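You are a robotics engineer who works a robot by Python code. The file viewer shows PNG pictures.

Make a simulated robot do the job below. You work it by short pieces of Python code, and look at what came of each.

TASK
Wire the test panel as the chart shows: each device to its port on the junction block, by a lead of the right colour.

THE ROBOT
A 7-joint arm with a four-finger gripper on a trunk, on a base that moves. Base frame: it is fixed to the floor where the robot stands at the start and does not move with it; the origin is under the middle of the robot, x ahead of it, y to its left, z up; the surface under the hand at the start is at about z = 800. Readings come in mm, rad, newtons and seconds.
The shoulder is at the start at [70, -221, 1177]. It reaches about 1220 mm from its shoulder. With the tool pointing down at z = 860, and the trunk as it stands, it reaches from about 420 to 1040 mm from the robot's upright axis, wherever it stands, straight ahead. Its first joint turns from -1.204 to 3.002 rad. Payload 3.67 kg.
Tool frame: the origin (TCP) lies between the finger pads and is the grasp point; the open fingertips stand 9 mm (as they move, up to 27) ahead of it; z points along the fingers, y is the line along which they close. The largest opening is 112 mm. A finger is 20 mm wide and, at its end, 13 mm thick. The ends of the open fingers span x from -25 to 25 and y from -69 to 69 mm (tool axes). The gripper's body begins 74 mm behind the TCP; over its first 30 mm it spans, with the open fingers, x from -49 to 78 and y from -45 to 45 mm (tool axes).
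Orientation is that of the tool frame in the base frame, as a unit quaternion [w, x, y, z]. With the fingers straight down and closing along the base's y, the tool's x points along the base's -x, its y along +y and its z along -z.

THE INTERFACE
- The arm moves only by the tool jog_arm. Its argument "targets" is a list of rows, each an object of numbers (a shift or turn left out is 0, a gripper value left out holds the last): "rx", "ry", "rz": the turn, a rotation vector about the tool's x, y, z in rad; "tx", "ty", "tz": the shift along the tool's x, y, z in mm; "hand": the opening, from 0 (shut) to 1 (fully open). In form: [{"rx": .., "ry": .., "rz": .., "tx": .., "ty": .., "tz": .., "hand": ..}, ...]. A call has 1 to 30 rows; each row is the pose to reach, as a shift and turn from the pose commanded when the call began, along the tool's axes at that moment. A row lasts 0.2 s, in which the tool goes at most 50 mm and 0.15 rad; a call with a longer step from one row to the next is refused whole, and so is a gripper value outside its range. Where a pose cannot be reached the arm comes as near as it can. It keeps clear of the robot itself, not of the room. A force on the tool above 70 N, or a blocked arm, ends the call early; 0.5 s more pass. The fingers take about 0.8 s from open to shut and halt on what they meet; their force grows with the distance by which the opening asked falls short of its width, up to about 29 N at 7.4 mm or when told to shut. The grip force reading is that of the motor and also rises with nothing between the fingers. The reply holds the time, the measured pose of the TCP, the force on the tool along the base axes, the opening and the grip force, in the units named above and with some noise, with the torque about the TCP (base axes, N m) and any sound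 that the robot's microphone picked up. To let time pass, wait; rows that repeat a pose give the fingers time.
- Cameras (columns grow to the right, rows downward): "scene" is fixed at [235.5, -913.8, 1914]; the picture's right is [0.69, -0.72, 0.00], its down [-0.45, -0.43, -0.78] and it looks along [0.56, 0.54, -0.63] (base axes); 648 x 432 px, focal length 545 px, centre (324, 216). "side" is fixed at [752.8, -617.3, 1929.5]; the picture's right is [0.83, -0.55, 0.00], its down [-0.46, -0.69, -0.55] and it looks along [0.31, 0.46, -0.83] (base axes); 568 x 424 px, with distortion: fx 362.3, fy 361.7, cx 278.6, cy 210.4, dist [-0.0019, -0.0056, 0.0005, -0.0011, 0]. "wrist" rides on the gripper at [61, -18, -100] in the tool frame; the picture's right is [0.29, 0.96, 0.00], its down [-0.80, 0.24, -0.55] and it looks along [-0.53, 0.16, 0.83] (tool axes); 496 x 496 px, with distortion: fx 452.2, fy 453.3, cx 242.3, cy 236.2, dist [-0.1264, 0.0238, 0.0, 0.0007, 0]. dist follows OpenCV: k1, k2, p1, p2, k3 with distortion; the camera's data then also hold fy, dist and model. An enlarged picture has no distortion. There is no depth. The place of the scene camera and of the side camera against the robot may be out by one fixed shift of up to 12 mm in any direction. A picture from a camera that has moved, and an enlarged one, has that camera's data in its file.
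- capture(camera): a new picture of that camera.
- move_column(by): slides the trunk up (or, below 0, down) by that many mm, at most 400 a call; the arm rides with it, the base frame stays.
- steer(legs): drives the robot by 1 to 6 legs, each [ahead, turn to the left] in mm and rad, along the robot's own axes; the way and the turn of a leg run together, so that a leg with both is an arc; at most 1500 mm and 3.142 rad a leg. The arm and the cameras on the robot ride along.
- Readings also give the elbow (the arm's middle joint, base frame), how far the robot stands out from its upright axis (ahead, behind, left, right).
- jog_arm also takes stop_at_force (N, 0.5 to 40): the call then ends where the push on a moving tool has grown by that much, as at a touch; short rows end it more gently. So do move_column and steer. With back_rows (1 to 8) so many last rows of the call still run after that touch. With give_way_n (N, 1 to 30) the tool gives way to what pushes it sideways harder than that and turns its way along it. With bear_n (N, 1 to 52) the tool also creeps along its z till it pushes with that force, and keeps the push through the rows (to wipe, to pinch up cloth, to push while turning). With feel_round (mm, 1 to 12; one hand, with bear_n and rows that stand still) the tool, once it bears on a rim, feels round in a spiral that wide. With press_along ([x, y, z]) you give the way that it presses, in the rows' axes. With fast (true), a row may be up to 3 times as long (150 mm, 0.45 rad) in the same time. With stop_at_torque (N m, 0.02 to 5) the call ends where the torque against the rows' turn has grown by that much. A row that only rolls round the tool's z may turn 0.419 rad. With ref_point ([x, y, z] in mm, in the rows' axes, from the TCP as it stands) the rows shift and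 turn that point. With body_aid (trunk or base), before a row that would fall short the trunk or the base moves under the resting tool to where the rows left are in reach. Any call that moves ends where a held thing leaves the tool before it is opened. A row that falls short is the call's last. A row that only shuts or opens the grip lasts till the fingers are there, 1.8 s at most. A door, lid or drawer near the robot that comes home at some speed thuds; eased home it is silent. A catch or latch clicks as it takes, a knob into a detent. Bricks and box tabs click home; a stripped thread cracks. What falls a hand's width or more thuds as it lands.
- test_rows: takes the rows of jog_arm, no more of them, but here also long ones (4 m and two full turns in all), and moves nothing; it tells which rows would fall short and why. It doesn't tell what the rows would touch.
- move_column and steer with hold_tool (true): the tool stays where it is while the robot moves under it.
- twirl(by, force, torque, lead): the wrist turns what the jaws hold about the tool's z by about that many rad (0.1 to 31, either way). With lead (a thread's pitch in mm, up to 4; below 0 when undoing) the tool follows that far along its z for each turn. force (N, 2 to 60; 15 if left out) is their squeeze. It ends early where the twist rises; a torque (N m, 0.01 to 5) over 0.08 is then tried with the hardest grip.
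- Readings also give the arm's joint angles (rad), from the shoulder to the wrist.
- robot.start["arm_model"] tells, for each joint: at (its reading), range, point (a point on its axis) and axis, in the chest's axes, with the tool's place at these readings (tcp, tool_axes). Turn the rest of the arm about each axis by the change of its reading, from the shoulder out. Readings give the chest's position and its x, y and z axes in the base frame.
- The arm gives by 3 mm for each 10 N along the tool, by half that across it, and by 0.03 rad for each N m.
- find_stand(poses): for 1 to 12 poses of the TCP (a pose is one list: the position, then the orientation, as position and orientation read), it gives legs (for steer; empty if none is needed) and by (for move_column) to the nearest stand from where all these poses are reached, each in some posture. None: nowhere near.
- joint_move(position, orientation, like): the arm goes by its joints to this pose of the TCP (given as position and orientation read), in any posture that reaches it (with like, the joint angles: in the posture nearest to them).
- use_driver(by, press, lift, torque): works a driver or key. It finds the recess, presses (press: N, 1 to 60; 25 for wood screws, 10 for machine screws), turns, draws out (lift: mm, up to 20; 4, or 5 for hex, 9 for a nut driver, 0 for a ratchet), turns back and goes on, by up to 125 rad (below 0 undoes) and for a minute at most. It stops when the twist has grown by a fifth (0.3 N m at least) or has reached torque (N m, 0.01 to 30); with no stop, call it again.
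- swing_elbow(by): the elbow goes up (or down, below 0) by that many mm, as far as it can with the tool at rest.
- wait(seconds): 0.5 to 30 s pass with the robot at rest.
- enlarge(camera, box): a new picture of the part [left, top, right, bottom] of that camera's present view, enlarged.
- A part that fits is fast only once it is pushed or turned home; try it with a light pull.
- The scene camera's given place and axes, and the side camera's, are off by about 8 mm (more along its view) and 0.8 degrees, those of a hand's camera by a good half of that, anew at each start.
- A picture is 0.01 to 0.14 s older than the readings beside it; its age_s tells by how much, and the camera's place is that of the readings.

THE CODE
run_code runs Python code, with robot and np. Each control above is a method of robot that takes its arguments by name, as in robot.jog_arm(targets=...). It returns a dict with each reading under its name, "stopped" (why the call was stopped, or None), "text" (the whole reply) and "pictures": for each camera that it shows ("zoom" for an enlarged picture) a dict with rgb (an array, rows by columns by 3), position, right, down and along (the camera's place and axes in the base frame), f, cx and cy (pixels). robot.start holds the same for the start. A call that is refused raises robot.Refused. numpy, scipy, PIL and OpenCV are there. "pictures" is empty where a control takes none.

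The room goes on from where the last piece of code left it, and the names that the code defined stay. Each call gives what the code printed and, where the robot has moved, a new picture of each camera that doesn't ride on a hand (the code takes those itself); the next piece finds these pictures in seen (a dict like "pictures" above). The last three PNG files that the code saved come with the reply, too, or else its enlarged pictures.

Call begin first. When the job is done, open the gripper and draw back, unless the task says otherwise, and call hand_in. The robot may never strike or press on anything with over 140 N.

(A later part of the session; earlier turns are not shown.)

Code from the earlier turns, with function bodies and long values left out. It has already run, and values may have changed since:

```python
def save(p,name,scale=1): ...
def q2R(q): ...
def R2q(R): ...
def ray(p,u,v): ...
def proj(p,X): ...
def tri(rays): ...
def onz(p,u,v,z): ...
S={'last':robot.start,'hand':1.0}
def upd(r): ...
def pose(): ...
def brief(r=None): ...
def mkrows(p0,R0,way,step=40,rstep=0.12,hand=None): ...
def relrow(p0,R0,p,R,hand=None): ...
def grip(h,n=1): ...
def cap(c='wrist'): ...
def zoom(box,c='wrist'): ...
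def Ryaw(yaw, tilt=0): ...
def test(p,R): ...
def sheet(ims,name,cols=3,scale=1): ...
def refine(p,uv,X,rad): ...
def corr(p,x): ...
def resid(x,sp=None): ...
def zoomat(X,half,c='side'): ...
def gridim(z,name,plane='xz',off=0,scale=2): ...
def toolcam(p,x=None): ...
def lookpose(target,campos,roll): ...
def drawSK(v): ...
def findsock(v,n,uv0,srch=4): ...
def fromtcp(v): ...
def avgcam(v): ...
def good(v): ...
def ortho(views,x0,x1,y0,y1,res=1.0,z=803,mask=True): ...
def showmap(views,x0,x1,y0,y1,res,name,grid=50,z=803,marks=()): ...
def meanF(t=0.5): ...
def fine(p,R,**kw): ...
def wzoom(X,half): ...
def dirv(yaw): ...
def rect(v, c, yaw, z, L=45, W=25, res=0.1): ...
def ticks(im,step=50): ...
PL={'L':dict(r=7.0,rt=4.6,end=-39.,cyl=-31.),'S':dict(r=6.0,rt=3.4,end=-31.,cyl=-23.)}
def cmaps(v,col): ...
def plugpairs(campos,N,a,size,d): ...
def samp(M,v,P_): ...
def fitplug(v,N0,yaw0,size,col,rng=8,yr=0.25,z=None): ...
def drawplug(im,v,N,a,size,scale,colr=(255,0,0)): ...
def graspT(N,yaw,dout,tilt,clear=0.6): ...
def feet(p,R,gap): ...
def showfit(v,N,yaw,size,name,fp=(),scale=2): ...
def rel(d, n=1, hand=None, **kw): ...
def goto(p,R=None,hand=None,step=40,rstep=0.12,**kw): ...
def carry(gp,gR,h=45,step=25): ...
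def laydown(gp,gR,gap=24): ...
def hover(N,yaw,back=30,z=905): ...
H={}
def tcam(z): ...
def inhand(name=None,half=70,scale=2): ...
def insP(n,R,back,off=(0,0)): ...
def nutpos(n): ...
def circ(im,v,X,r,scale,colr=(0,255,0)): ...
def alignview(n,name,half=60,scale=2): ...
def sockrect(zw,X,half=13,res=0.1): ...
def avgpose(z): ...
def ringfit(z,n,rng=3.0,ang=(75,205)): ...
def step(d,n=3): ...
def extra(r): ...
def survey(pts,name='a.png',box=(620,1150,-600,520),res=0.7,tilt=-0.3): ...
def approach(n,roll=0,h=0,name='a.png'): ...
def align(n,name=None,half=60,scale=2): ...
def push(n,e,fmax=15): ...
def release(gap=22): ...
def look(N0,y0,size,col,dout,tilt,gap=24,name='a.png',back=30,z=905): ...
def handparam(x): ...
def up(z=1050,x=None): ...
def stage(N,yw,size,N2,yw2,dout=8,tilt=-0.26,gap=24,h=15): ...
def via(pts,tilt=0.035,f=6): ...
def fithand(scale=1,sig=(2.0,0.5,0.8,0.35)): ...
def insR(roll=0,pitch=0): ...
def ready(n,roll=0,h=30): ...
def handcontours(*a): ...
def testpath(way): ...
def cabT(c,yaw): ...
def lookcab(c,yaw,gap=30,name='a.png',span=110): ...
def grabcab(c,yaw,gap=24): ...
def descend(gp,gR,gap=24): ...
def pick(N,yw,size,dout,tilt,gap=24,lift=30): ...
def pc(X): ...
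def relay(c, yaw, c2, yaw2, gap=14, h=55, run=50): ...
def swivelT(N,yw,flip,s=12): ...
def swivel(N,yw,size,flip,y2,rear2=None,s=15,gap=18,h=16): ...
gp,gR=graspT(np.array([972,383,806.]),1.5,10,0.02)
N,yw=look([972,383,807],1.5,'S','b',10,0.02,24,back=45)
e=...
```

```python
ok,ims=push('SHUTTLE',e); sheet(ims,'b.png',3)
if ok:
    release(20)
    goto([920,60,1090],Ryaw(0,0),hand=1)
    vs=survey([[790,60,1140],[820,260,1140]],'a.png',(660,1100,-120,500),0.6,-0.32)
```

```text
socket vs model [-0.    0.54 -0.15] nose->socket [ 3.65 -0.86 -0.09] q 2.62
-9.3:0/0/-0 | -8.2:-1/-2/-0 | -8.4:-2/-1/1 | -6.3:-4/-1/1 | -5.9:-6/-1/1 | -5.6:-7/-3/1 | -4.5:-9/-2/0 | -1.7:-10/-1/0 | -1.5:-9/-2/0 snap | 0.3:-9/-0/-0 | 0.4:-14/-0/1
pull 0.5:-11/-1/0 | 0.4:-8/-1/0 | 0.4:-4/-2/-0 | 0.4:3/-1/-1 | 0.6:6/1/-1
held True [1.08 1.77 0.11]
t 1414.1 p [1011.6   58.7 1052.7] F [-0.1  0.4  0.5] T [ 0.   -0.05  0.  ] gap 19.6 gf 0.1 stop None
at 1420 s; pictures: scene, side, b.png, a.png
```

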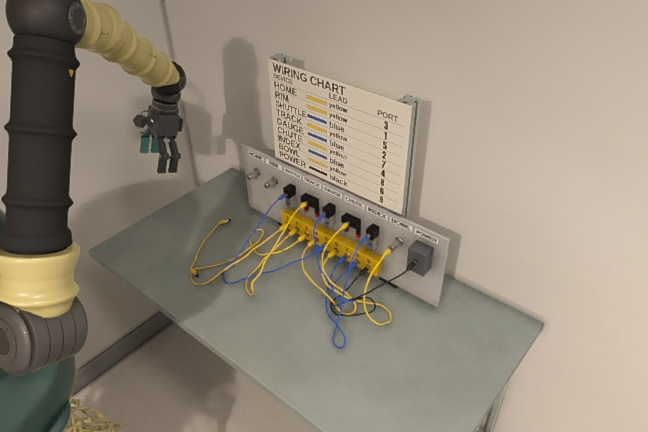

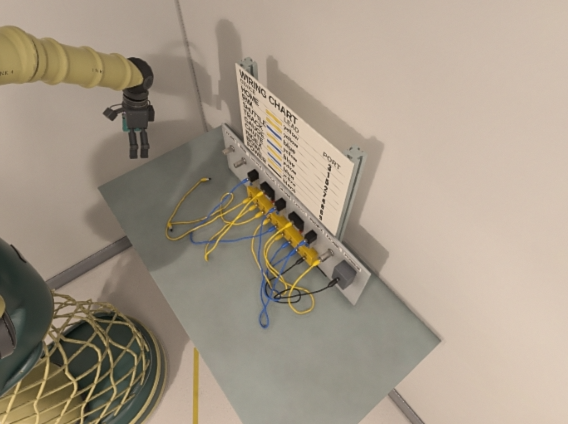

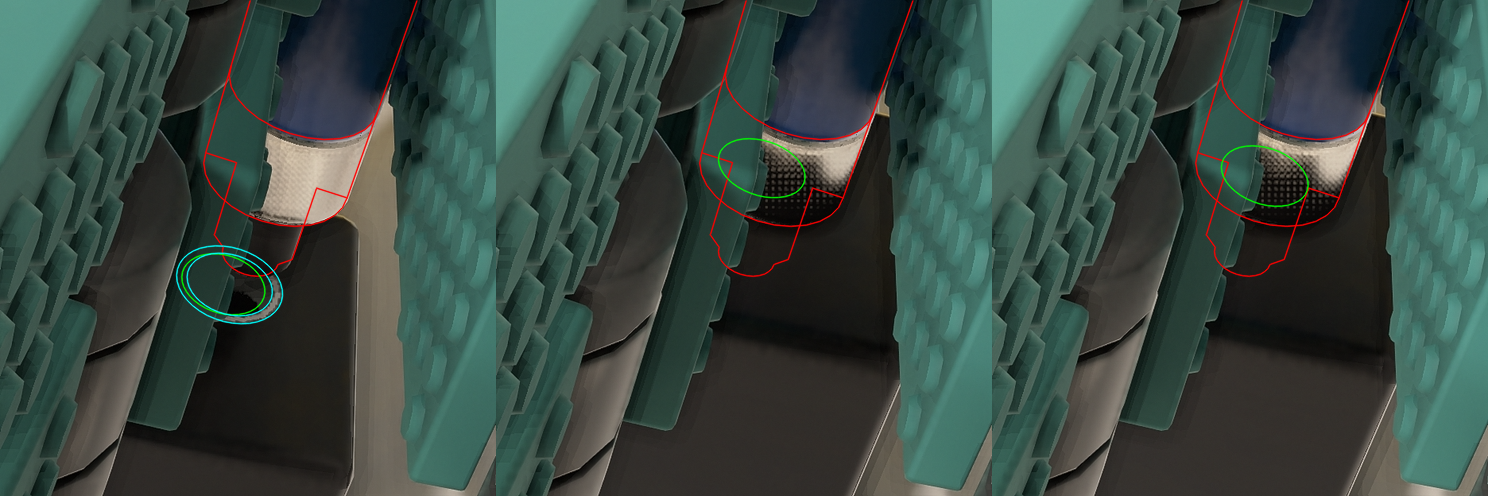

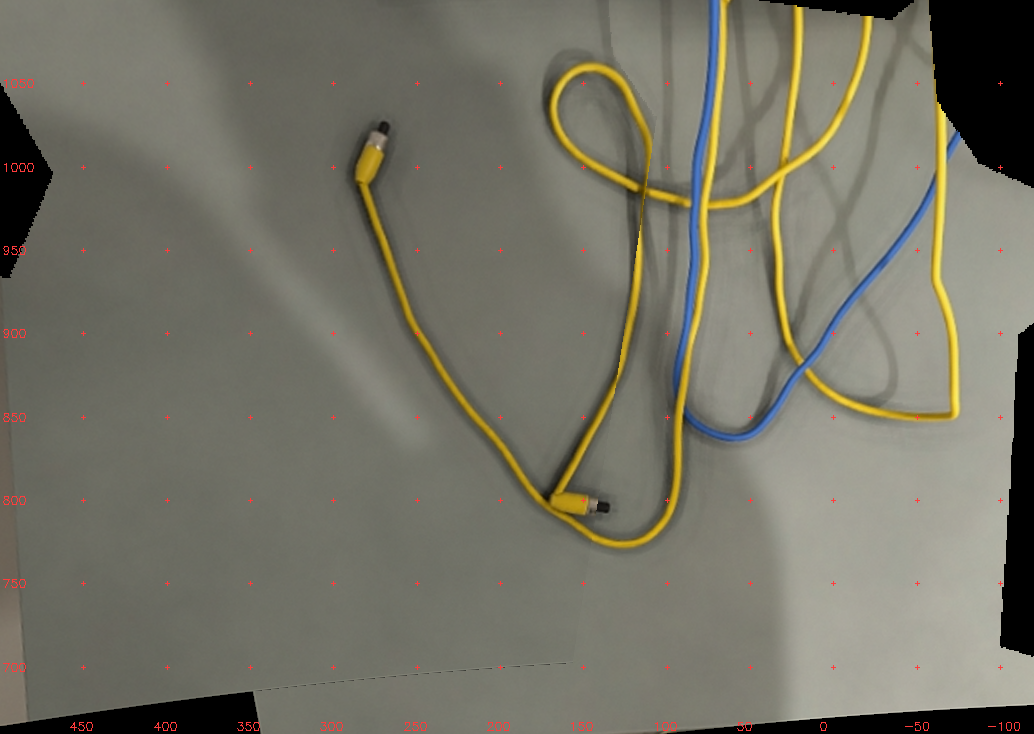

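```python
print(test([930,262,925],Ryaw(0.35,0)))
goto([900,262,1020],Ryaw(0.35,0),hand=1)
v=lookcab([935,263],0.35,22,'a.png',110)
```

```text
every row is in reach
at 1424 s; pictures: scene, side, a.png
```

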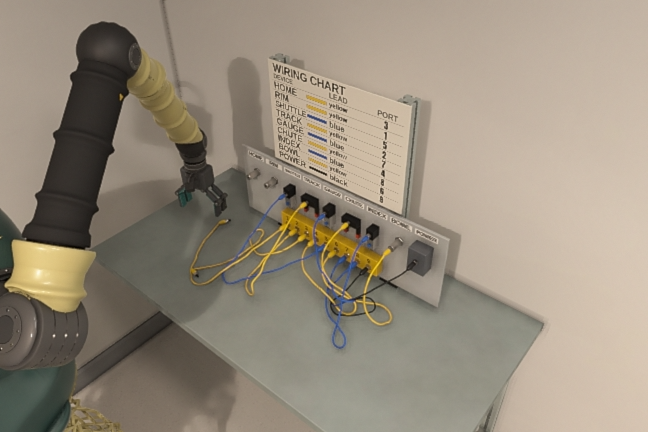

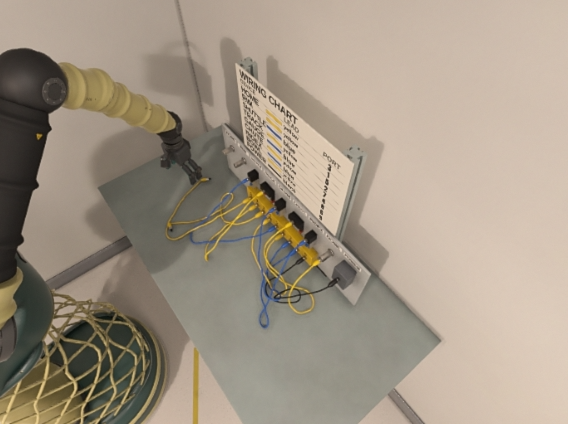

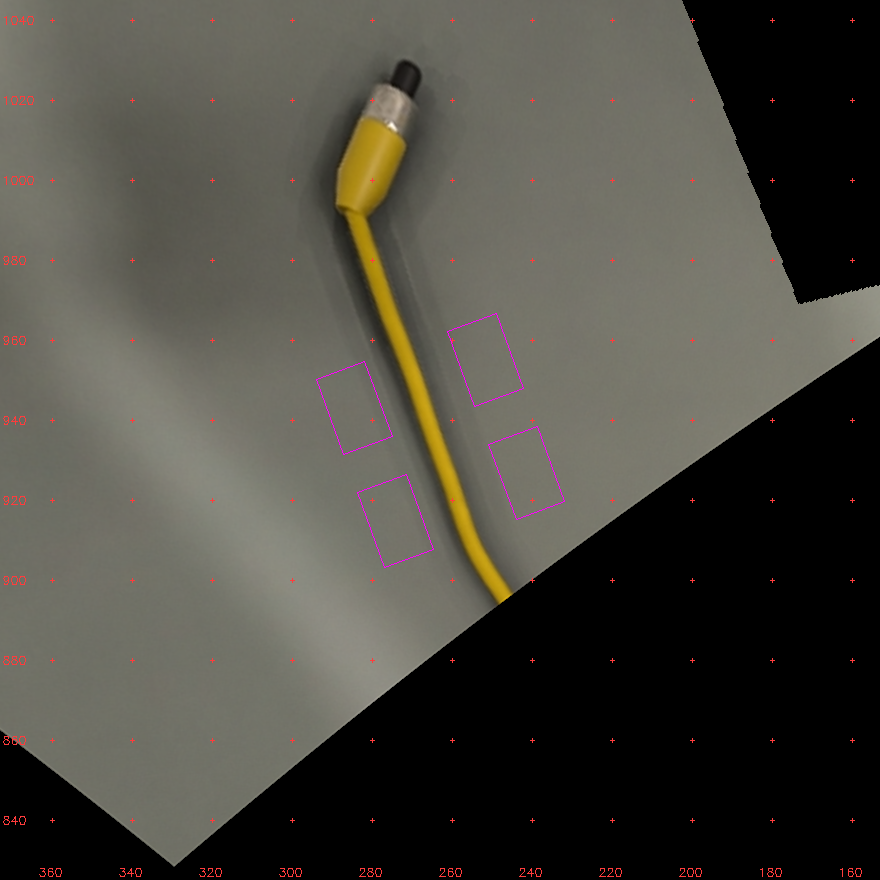

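```python
if grabcab([935,265],0.35,22):
    rel([0,0,2.5],1)
    via([([905,260,830],0.22),([870,256,830],0.12)],tilt=0,f=4)
    z1=zoomat([900,220,805],55,'side')
    grip(18/112,3); rel([0,0,50],6); brief()
    z2=zoomat([900,220,805],55,'side'); sheet([z1,z2],'b.png',2)
    N,yw=look([960,267,807],0.1,'S','y',10,0.02,26,back=45)
```

```text
down: off [ 0.57 -1.16 -0.7 ] F [0.4, 0.0, 0.9] touch
t 1429.3 p [935.9 264.5 826.7] F [ 0.4 -0.2  1.8] T [ 0.    0.   -0.01] gap 4.1 gf 28.3 stop None
t 1434.1 p [870.3 257.2 829.6] F [ 0.1 -1.2 -0.1] T [-0.03  0.01 -0.05] gap 3.6 gf 28.9 stop None
t 1441.4 p [869.2 258.5 879.7] F [ 0.2 -0.4 -0.1] T [ 0.01 -0.01  0.02] gap 17.4 gf 0.3 stop None
plug [947.59 263.78 806.2 ] -0.754 q 0.77 [2.354, -0.26, 0.267, 1.754, -0.024, -0.564, 0.518]
at 1444 s; pictures: scene, side, b.png, a.png
```

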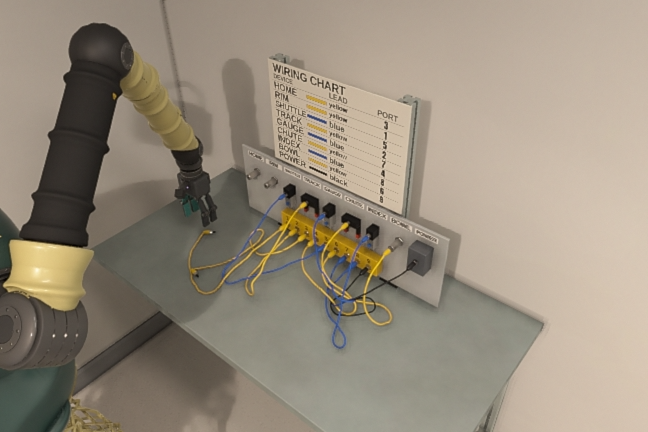

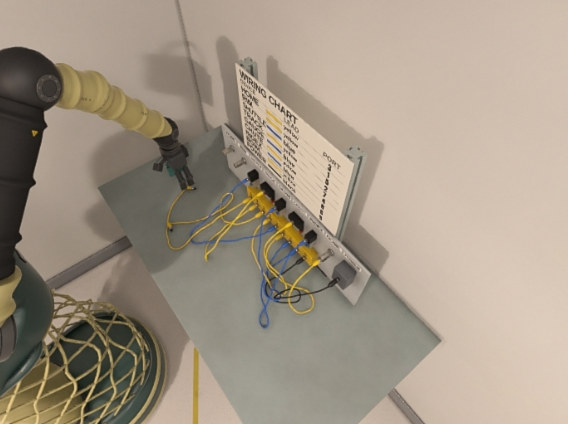

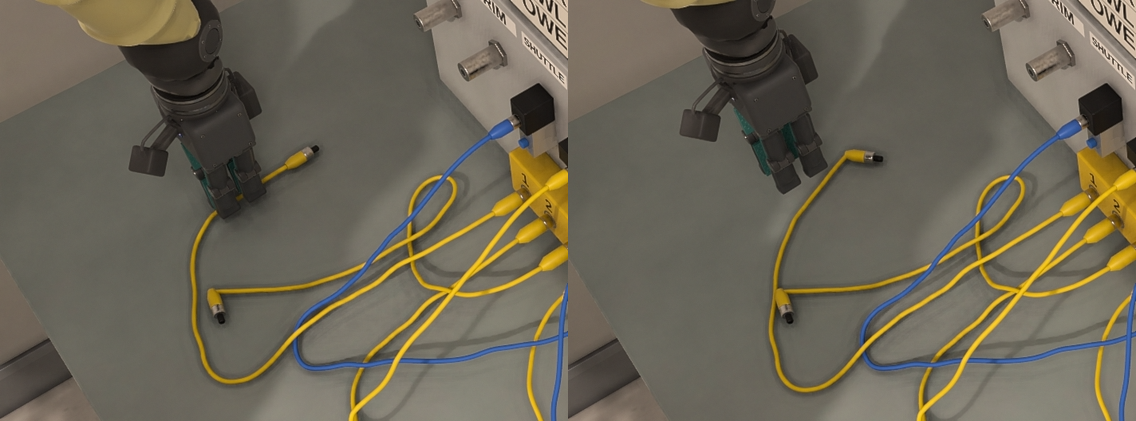

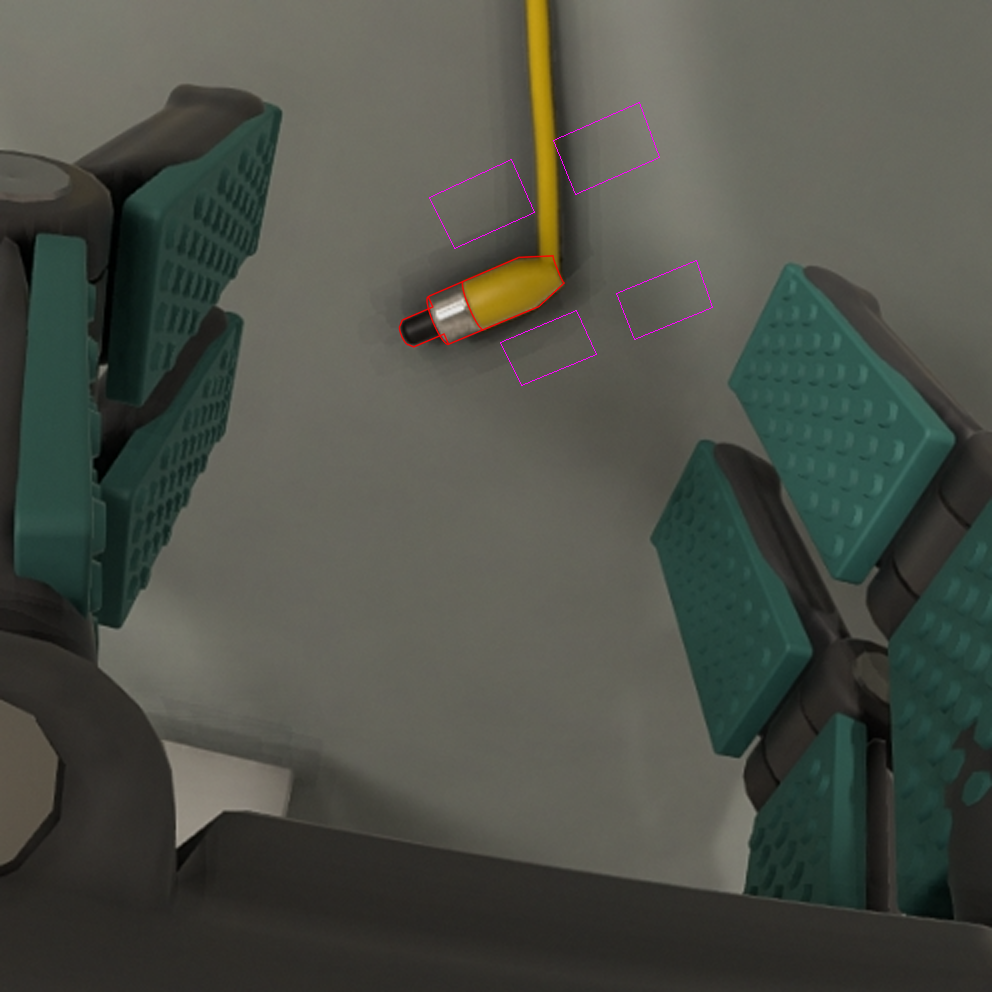

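```python
print(PL['S'])
v=H['v']
a=onz(v,548/2,250/2,803); b=onz(v,541/2,60/2,802.5); print(a,b,np.arctan2(*(a-b)[[1,0]]))
gp,gR=graspT(N,yw,3,-0.26); print(gp); showfit(v,N,yw,'S','a.png',feet(gp,gR,20))
```

```text
{'r': 6.0, 'rt': 3.4, 'end': -30.3, 'cyl': -23.0}
[923.33 281.36 803.  ] [886.31 263.12 802.5 ] 0.45785545013402024
[932.85 277.62 833.12]
at 1444 s; pictures: a.png
```

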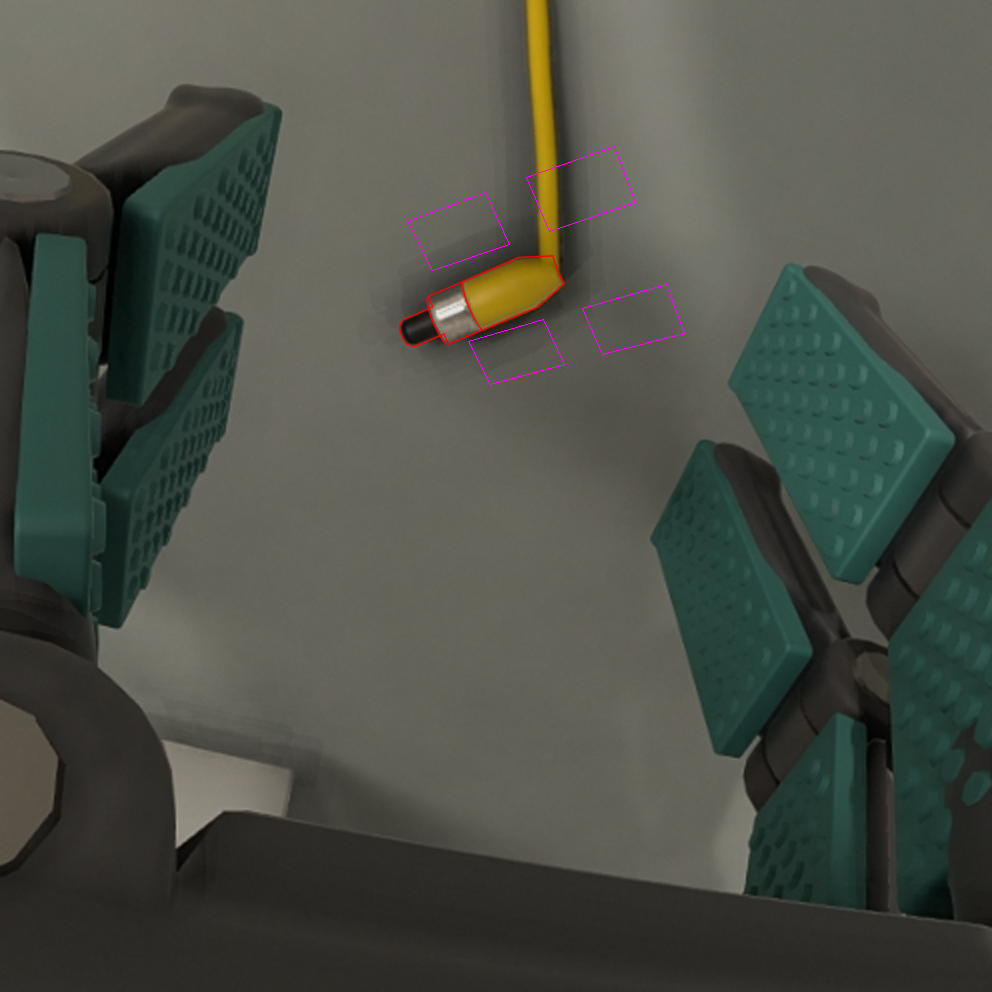

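```python
print(testpath([swivelT(N,yw,0,10),swivelT(N-dirv(yw)*30+dirv(0.45)*30,0.45,0,10)]))
Ni=swivel(N,yw,'S',0,0.45,None,s=10,gap=20,h=8); print(Ni)
if Ni is not None: N,yw=look(Ni,0.45,'S','y',10,0.02,26,back=45)
```

```text
every row is in reach
down: off [ 0.62 -0.96 -0.13] F [0.1, -0.4, 0.9] touch
t 1449.6 p [955.7 256.  827.4] F [ 0.6 -0.5  0.8] T [-0.02 -0.01  0.03] gap 11.6 gf 29.0 stop None
lay: off [-0.59 -0.15 -0.1 ] [1.1, -0.3, 1.4] 11.6
[952.79 297.7  806.2 ]
plug [951.03 297.61 806.2 ] 0.455 q 0.79 [2.295, -0.129, 0.417, 1.731, -0.4, -0.623, 0.471]
at 1462 s; pictures: scene, side, a.png
```

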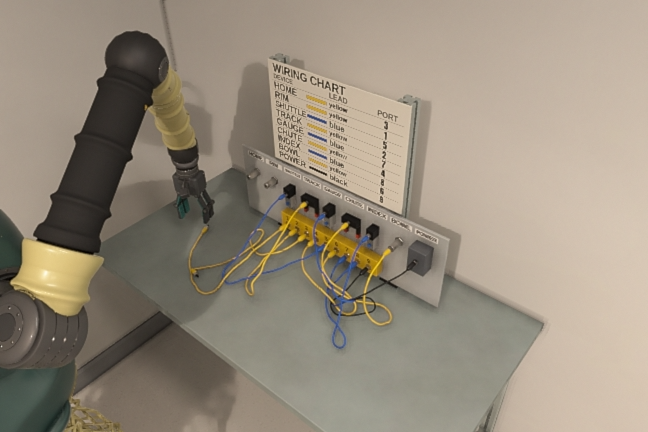

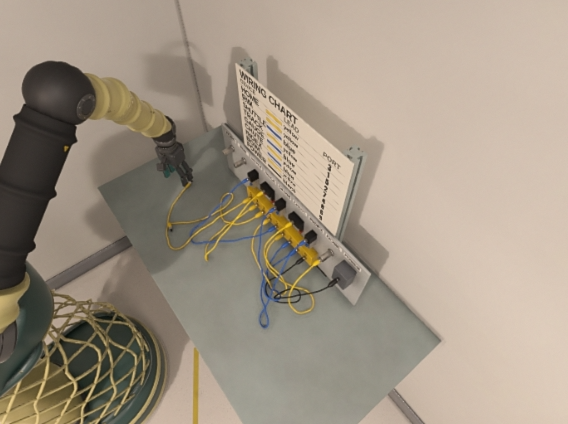

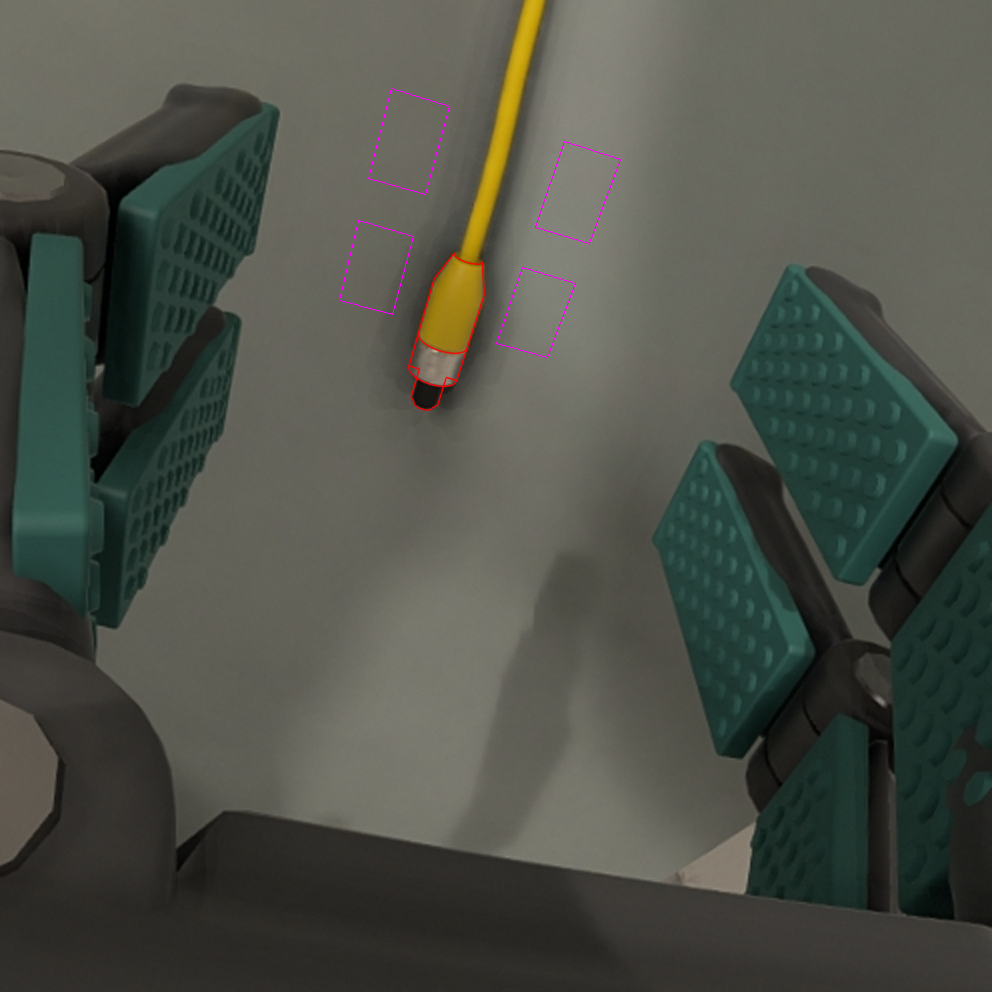

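```python
if pick(N,yw,'S',10,0.02,gap=24,lift=50):
    via([([880,260,1000],0.3),([860,170,1090],0.1),([860,50,1090],0.0)],tilt=0.02)
    z1=zoomat([900,140,830],55,'side'); z2=zoomat([900,140,830],65,'scene'); sheet([z1,z2],'b.png',2)
```

```text
down: off [-0.1   1.18 -0.15] F [-0.2, 0.4, 0.9] touch
t 1466.7 p [920.3 283.8 828.7] F [ 0.6  0.6 -0.5] T [ 0.02  0.01 -0.02] gap 11.4 gf 28.8 stop None
t 1468.4 p [919.4 281.9 878.9] F [-0.5  0.5  0.2] T [ 0.04  0.   -0.01] gap 11.4 gf 29.1 stop None
t 1485.3 p [ 860.8   48.2 1089.4] F [ 0.3 -0.5 -0.3] T [-0.02 -0.01  0.02] gap 11.4 gf 28.8 stop None
at 1485 s; pictures: scene, side, b.png
```

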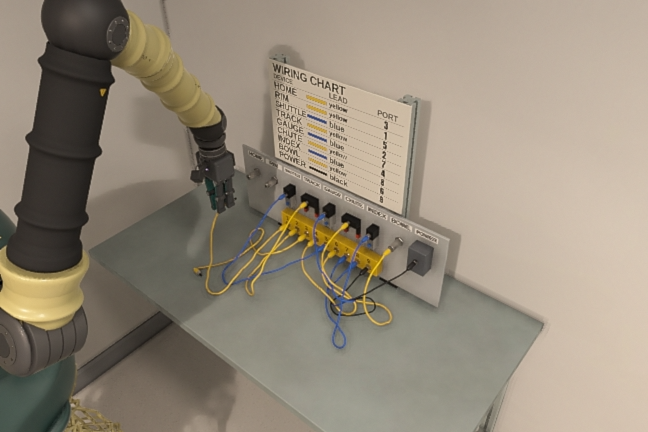

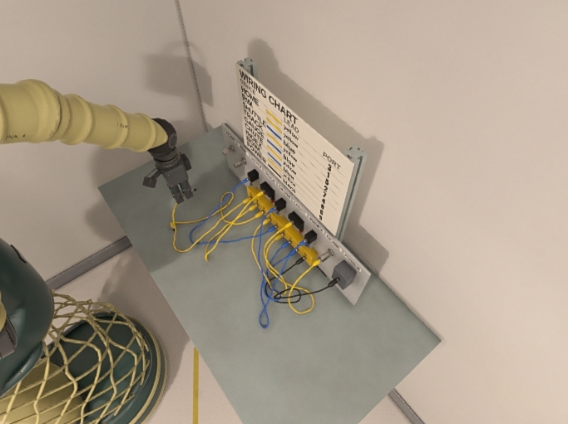

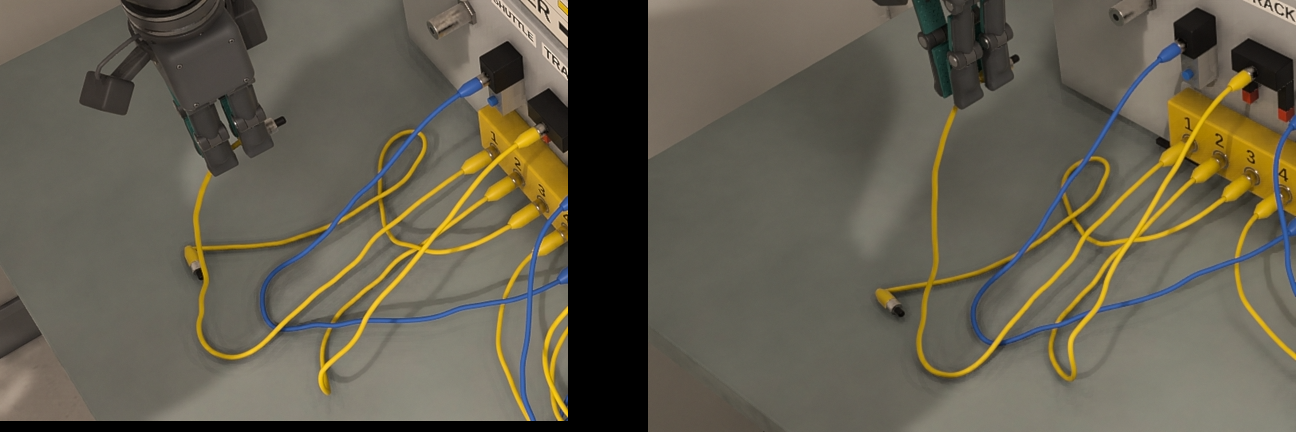

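```python
if via([([935,70,1060],0.0),([965,130,1010],0.0)],tilt=0.02):
    e=ready('RIM',0,0); print(e)
```

```text
t 1493.1 p [ 966.2  131.1 1011.5] F [ 0.6 -0.4 -0.4] T [0.01 0.   0.  ] gap 11.4 gf 29.0 stop None
F [-0.03  0.35 -0.4 ] [-15.25   1.14  -0.93] [2.381, 0.042, 0.25, 1.648, -0.316, -0.764, 0.543]
in hand [ 0.12 -0.29 -0.23  0.02] [-34.8   -0.18  22.  ] [-99.98   0.67   2.04] -2.7
socket vs model [-0.    0.44  0.2 ] nose->socket [ 6.55 -0.69  1.97] q 1.92
[ 6.55 -0.69  1.97]
at 1499 s; pictures: scene, side, a.png
```

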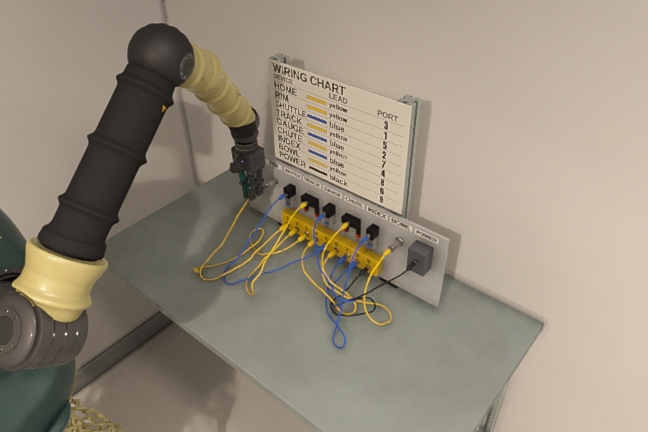

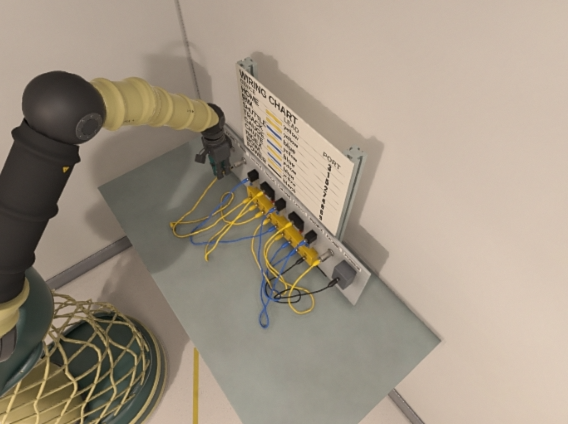

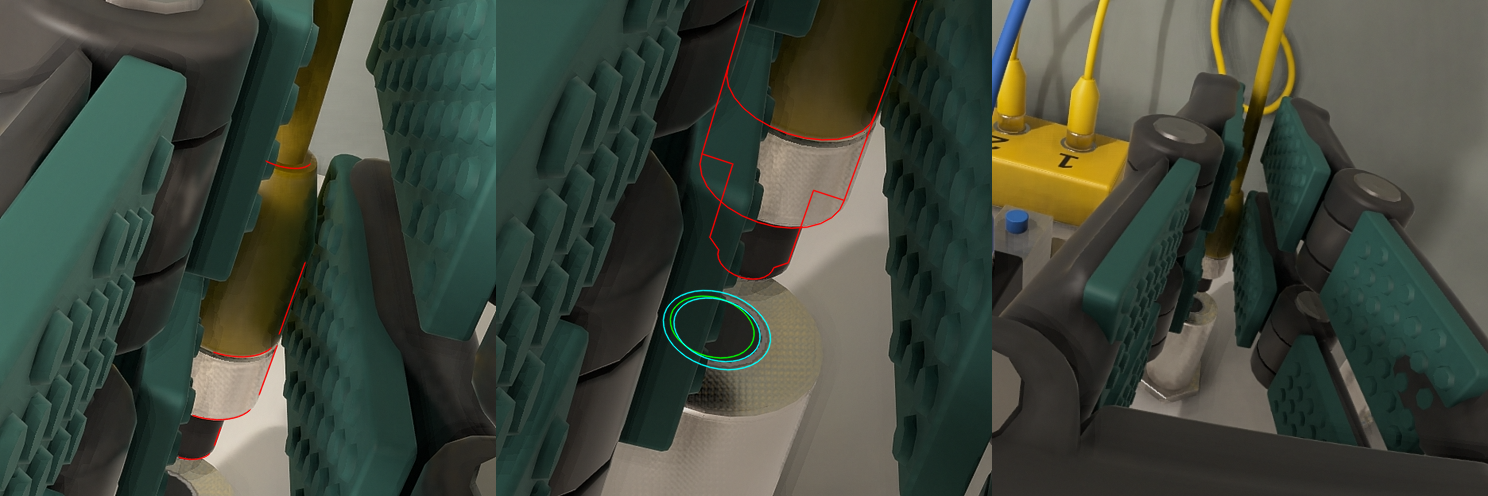

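```python
ok,ims=push('RIM',e); sheet(ims,'b.png',3)
if ok:
    release(20)
    goto([920,130,1090],Ryaw(0,0),hand=1)
    vs=survey([[790,170,1140]],'a.png',(680,1100,-20,380),0.45,-0.32)
```

```text
socket vs model [-0.    0.38  0.2 ] nose->socket [ 4.09  0.65 -1.27] q 2.24
-11.8:-0/0/-0 | -8.9:0/0/0 | -7.6:-1/-2/-1 | -6.7:-3/-1/-2 | -5.4:-6/-2/-2 | -4.1:-6/-1/-2 | -4.6:-9/-1/-2 | -4.1:-10/-1/-2 | -0.8:-9/-0/-2 | 0.2:-9/-1/-1 snap | 0.8:-11/0/-1 | 1.0:-15/-1/1
pull 1.0:-12/-2/-1 | 1.0:-8/-2/-2 | 1.1:-3/1/-2 | 0.3:1/2/-3 | 0.3:2/1/-3 | 0.3:5/0/-1
held True [ 2.64 -0.19 -0.09]
t 1517.9 p [1000.6  132.2 1055.2] F [0.5 0.4 0.4] T [ 0.01 -0.03  0.01] gap 20.2 gf 0.0 stop None
at 1522 s; pictures: scene, side, b.png, a.png
```

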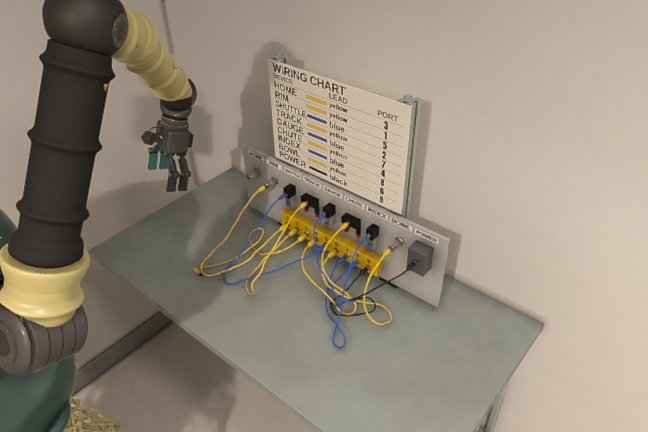

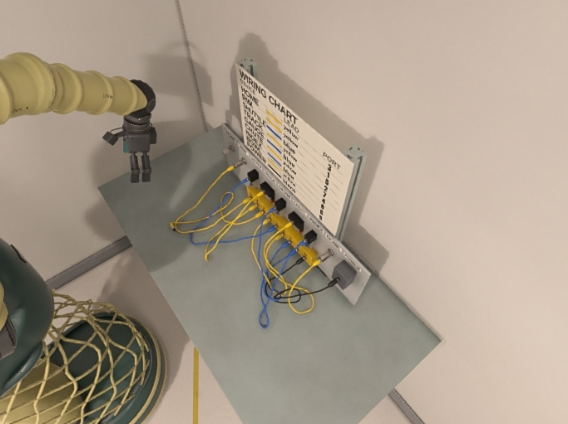

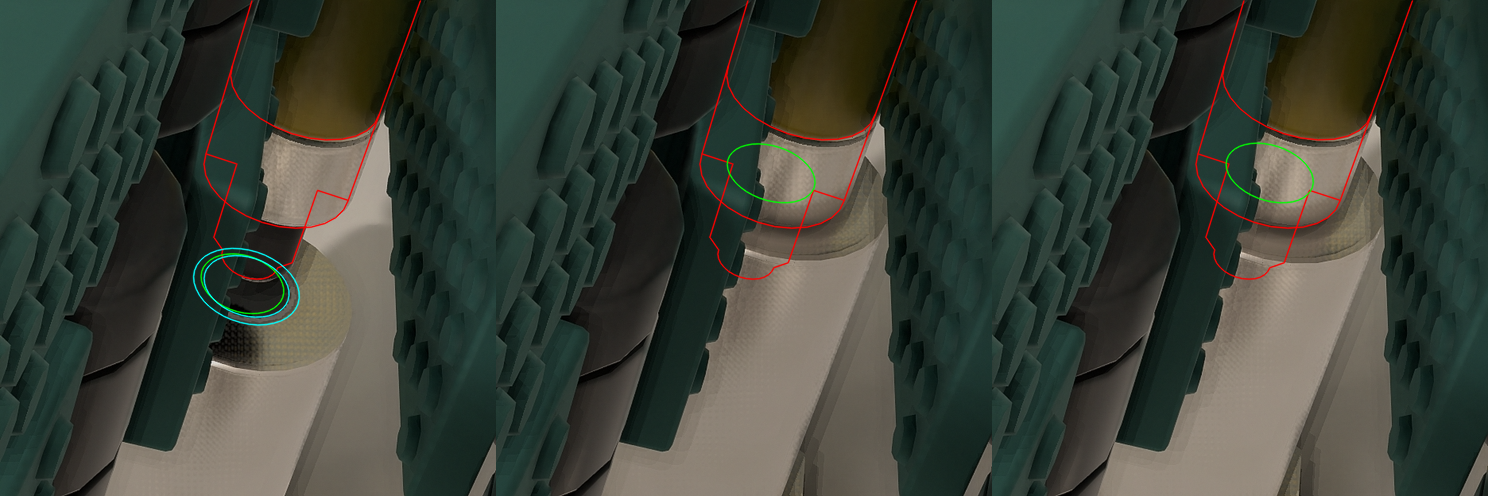

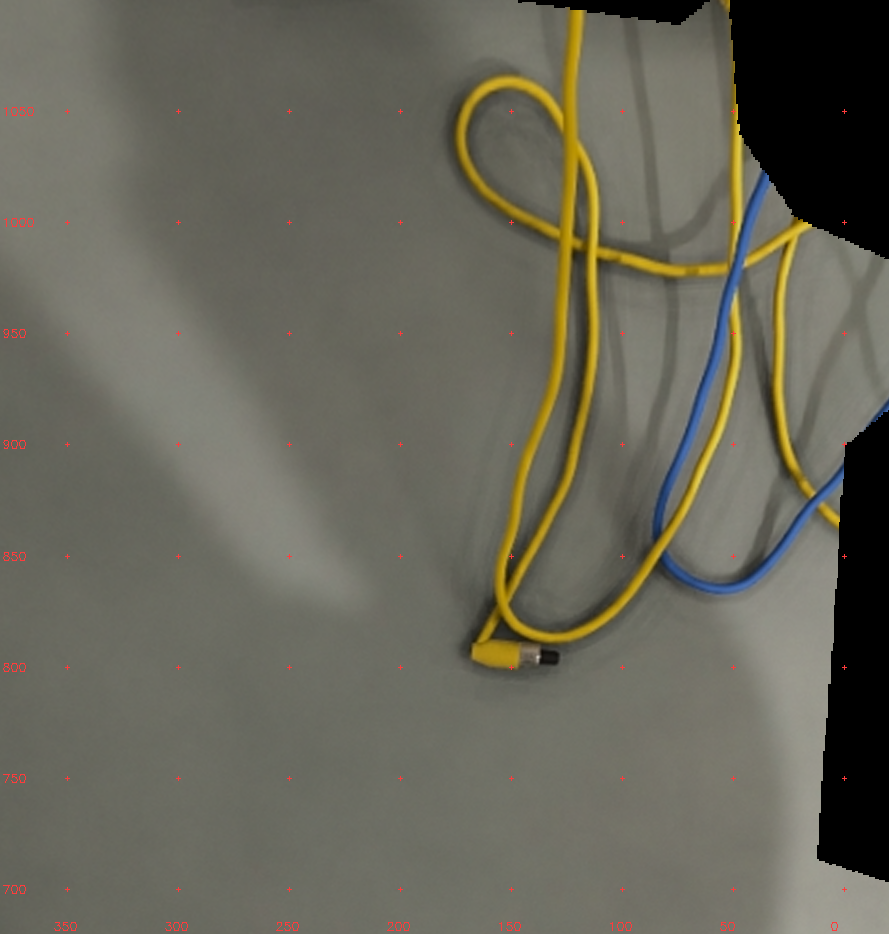

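```python
goto([790,150,1020],Ryaw(0,0),hand=1)
v=lookcab([785,148],0.0,52,'a.png',80)
N,yw,q=fitplug(v,np.array([804,137,807.]),-1.6,'S','y',rng=10); print(N,yw,q)
for yy in [1.5,2.0,2.4,2.8,-1.5,-2.0,-2.4,-2.8]:
    print(yy,testpath([([785,148,840],Ryaw(0,0)),([830,260,860],Ryaw(yy/2,0)),([900,310,830],Ryaw(yy,0))])[:90])
```

```text
[805.31 137.98 806.2 ] -1.6570200735287934 0.674601565575921
1.5 every row is in reach
2.0 every row is in reach
2.4 every row is in reach
2.8 every row is in reach
-1.5 every row is in reach
-2.0 every row is in reach
-2.4 would fall short: row 3 (row 3: the arm would meet the robot's body; short by 6.0 mm and 0
-2.8 would fall short: row 3 (row 3: the arm would meet the robot's body; short by 32.0 mm and
at 1526 s; pictures: scene, side, a.png
```

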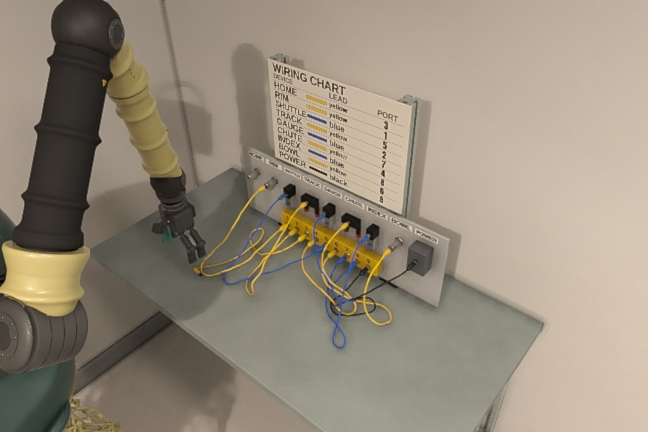

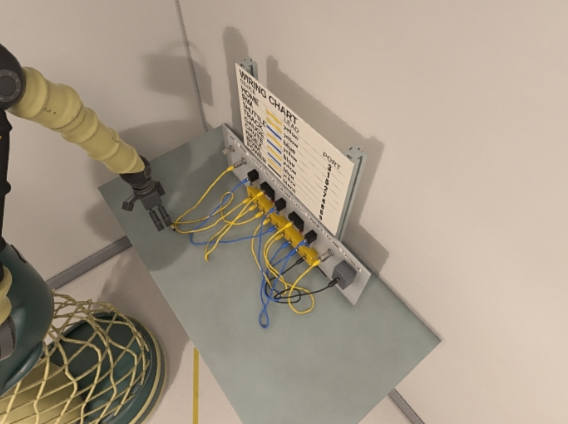

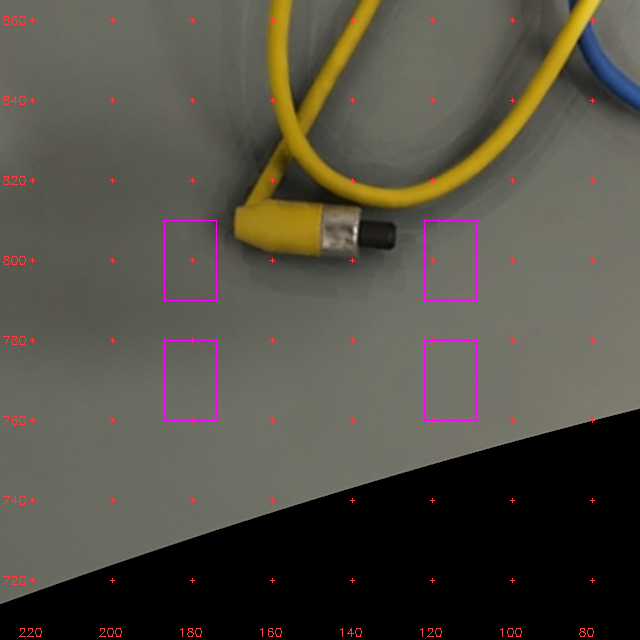

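```python
yh=yw+np.pi/2
C=N+dirv(yw)*(-11.0)   # middle of the plug
gp=C-dirv(yh)*18.5; gp[2]=825.0; gR=Ryaw(yh,0); print(gp,yh)
fine(gp+[0,0,25],gR,hand=49/112); grip(49/112,2)
v2=good(cap()); showfit(v2,N,yw,'S','a.png',feet(gp+[0,0,2.6],gR,49)); brief()
```

```text
[787.82 150.53 825.  ] -0.08622374673389688
t 1528.0 p [786.9 150.6 849.7] F [-0.5  0.  -0.5] T [-0.01 -0.01 -0.01] gap 49.5 gf 0.0 stop None
at 1528 s; pictures: scene, side, a.png
```

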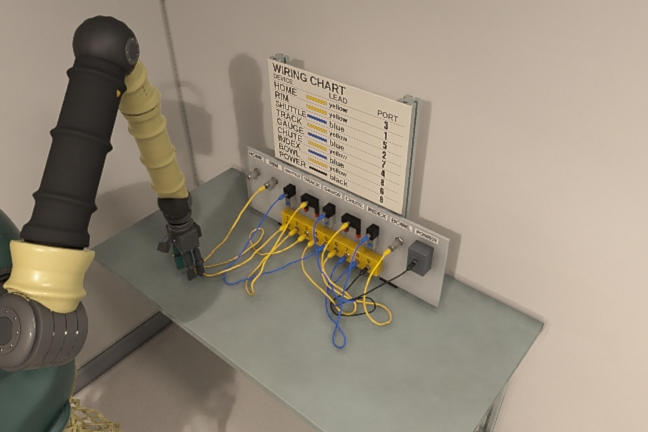

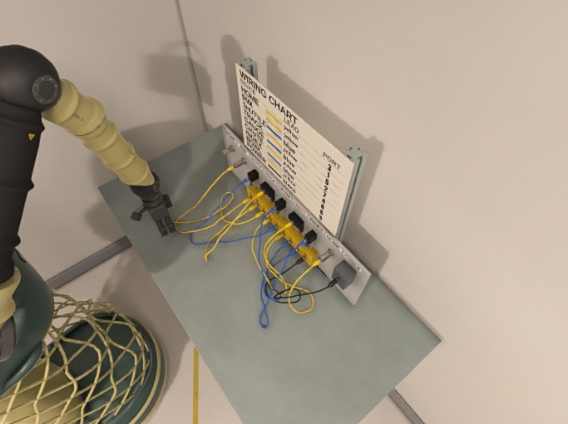

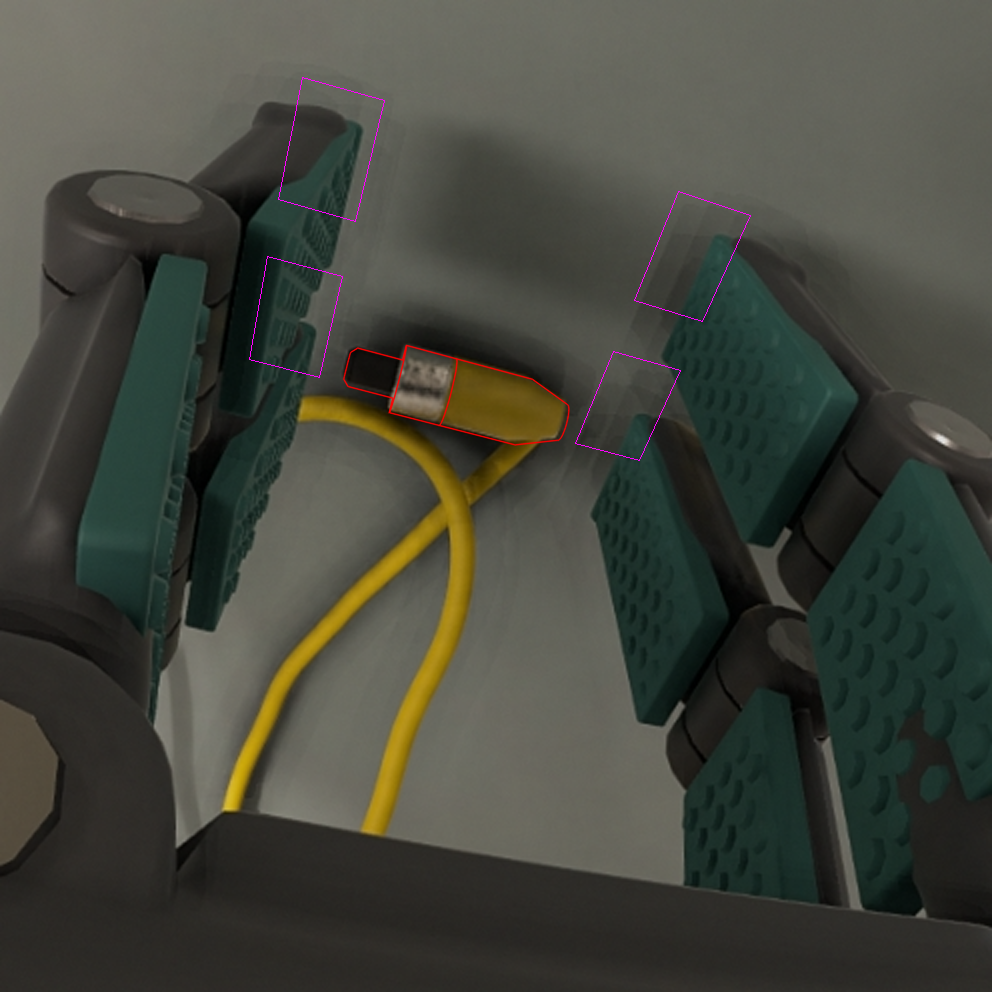

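```python
gp=gp+dirv(yh)*2.0
p,_=avgpose(cap()); rel(gp+[0,0,14]-p,2)
p,_=avgpose(cap()); d=gp+[0,0,-5]-p; d[:2]*=0.6
r=rel(d,7,stop_at_force=2.5); p,_=avgpose(cap()); print(p,r['stopped'],r['ft_force'])
rel([0,0,1.2],1)
grip(34/112,4); brief()
rel([0,0,6],2); brief()
save(cap(),'a.png',2)
```

```text
[790.91 150.28 827.28] stopped in row 7: the force on the tool changed by as much as was asked; the commanded pose now lies on the row's line, as far along as the tool got [0.3, 0.3, 1.1]
t 1532.2 p [790.  150.9 827.4] F [-0.4  0.8  0.3] T [0.01 0.   0.01] gap 38.9 gf 14.5 stop None
t 1532.9 p [790.6 150.4 834.4] F [-0.1  0.1 -0.3] T [-0.01 -0.02 -0.01] gap 38.9 gf 14.2 stop None
at 1533 s; pictures: scene, side, a.png
```

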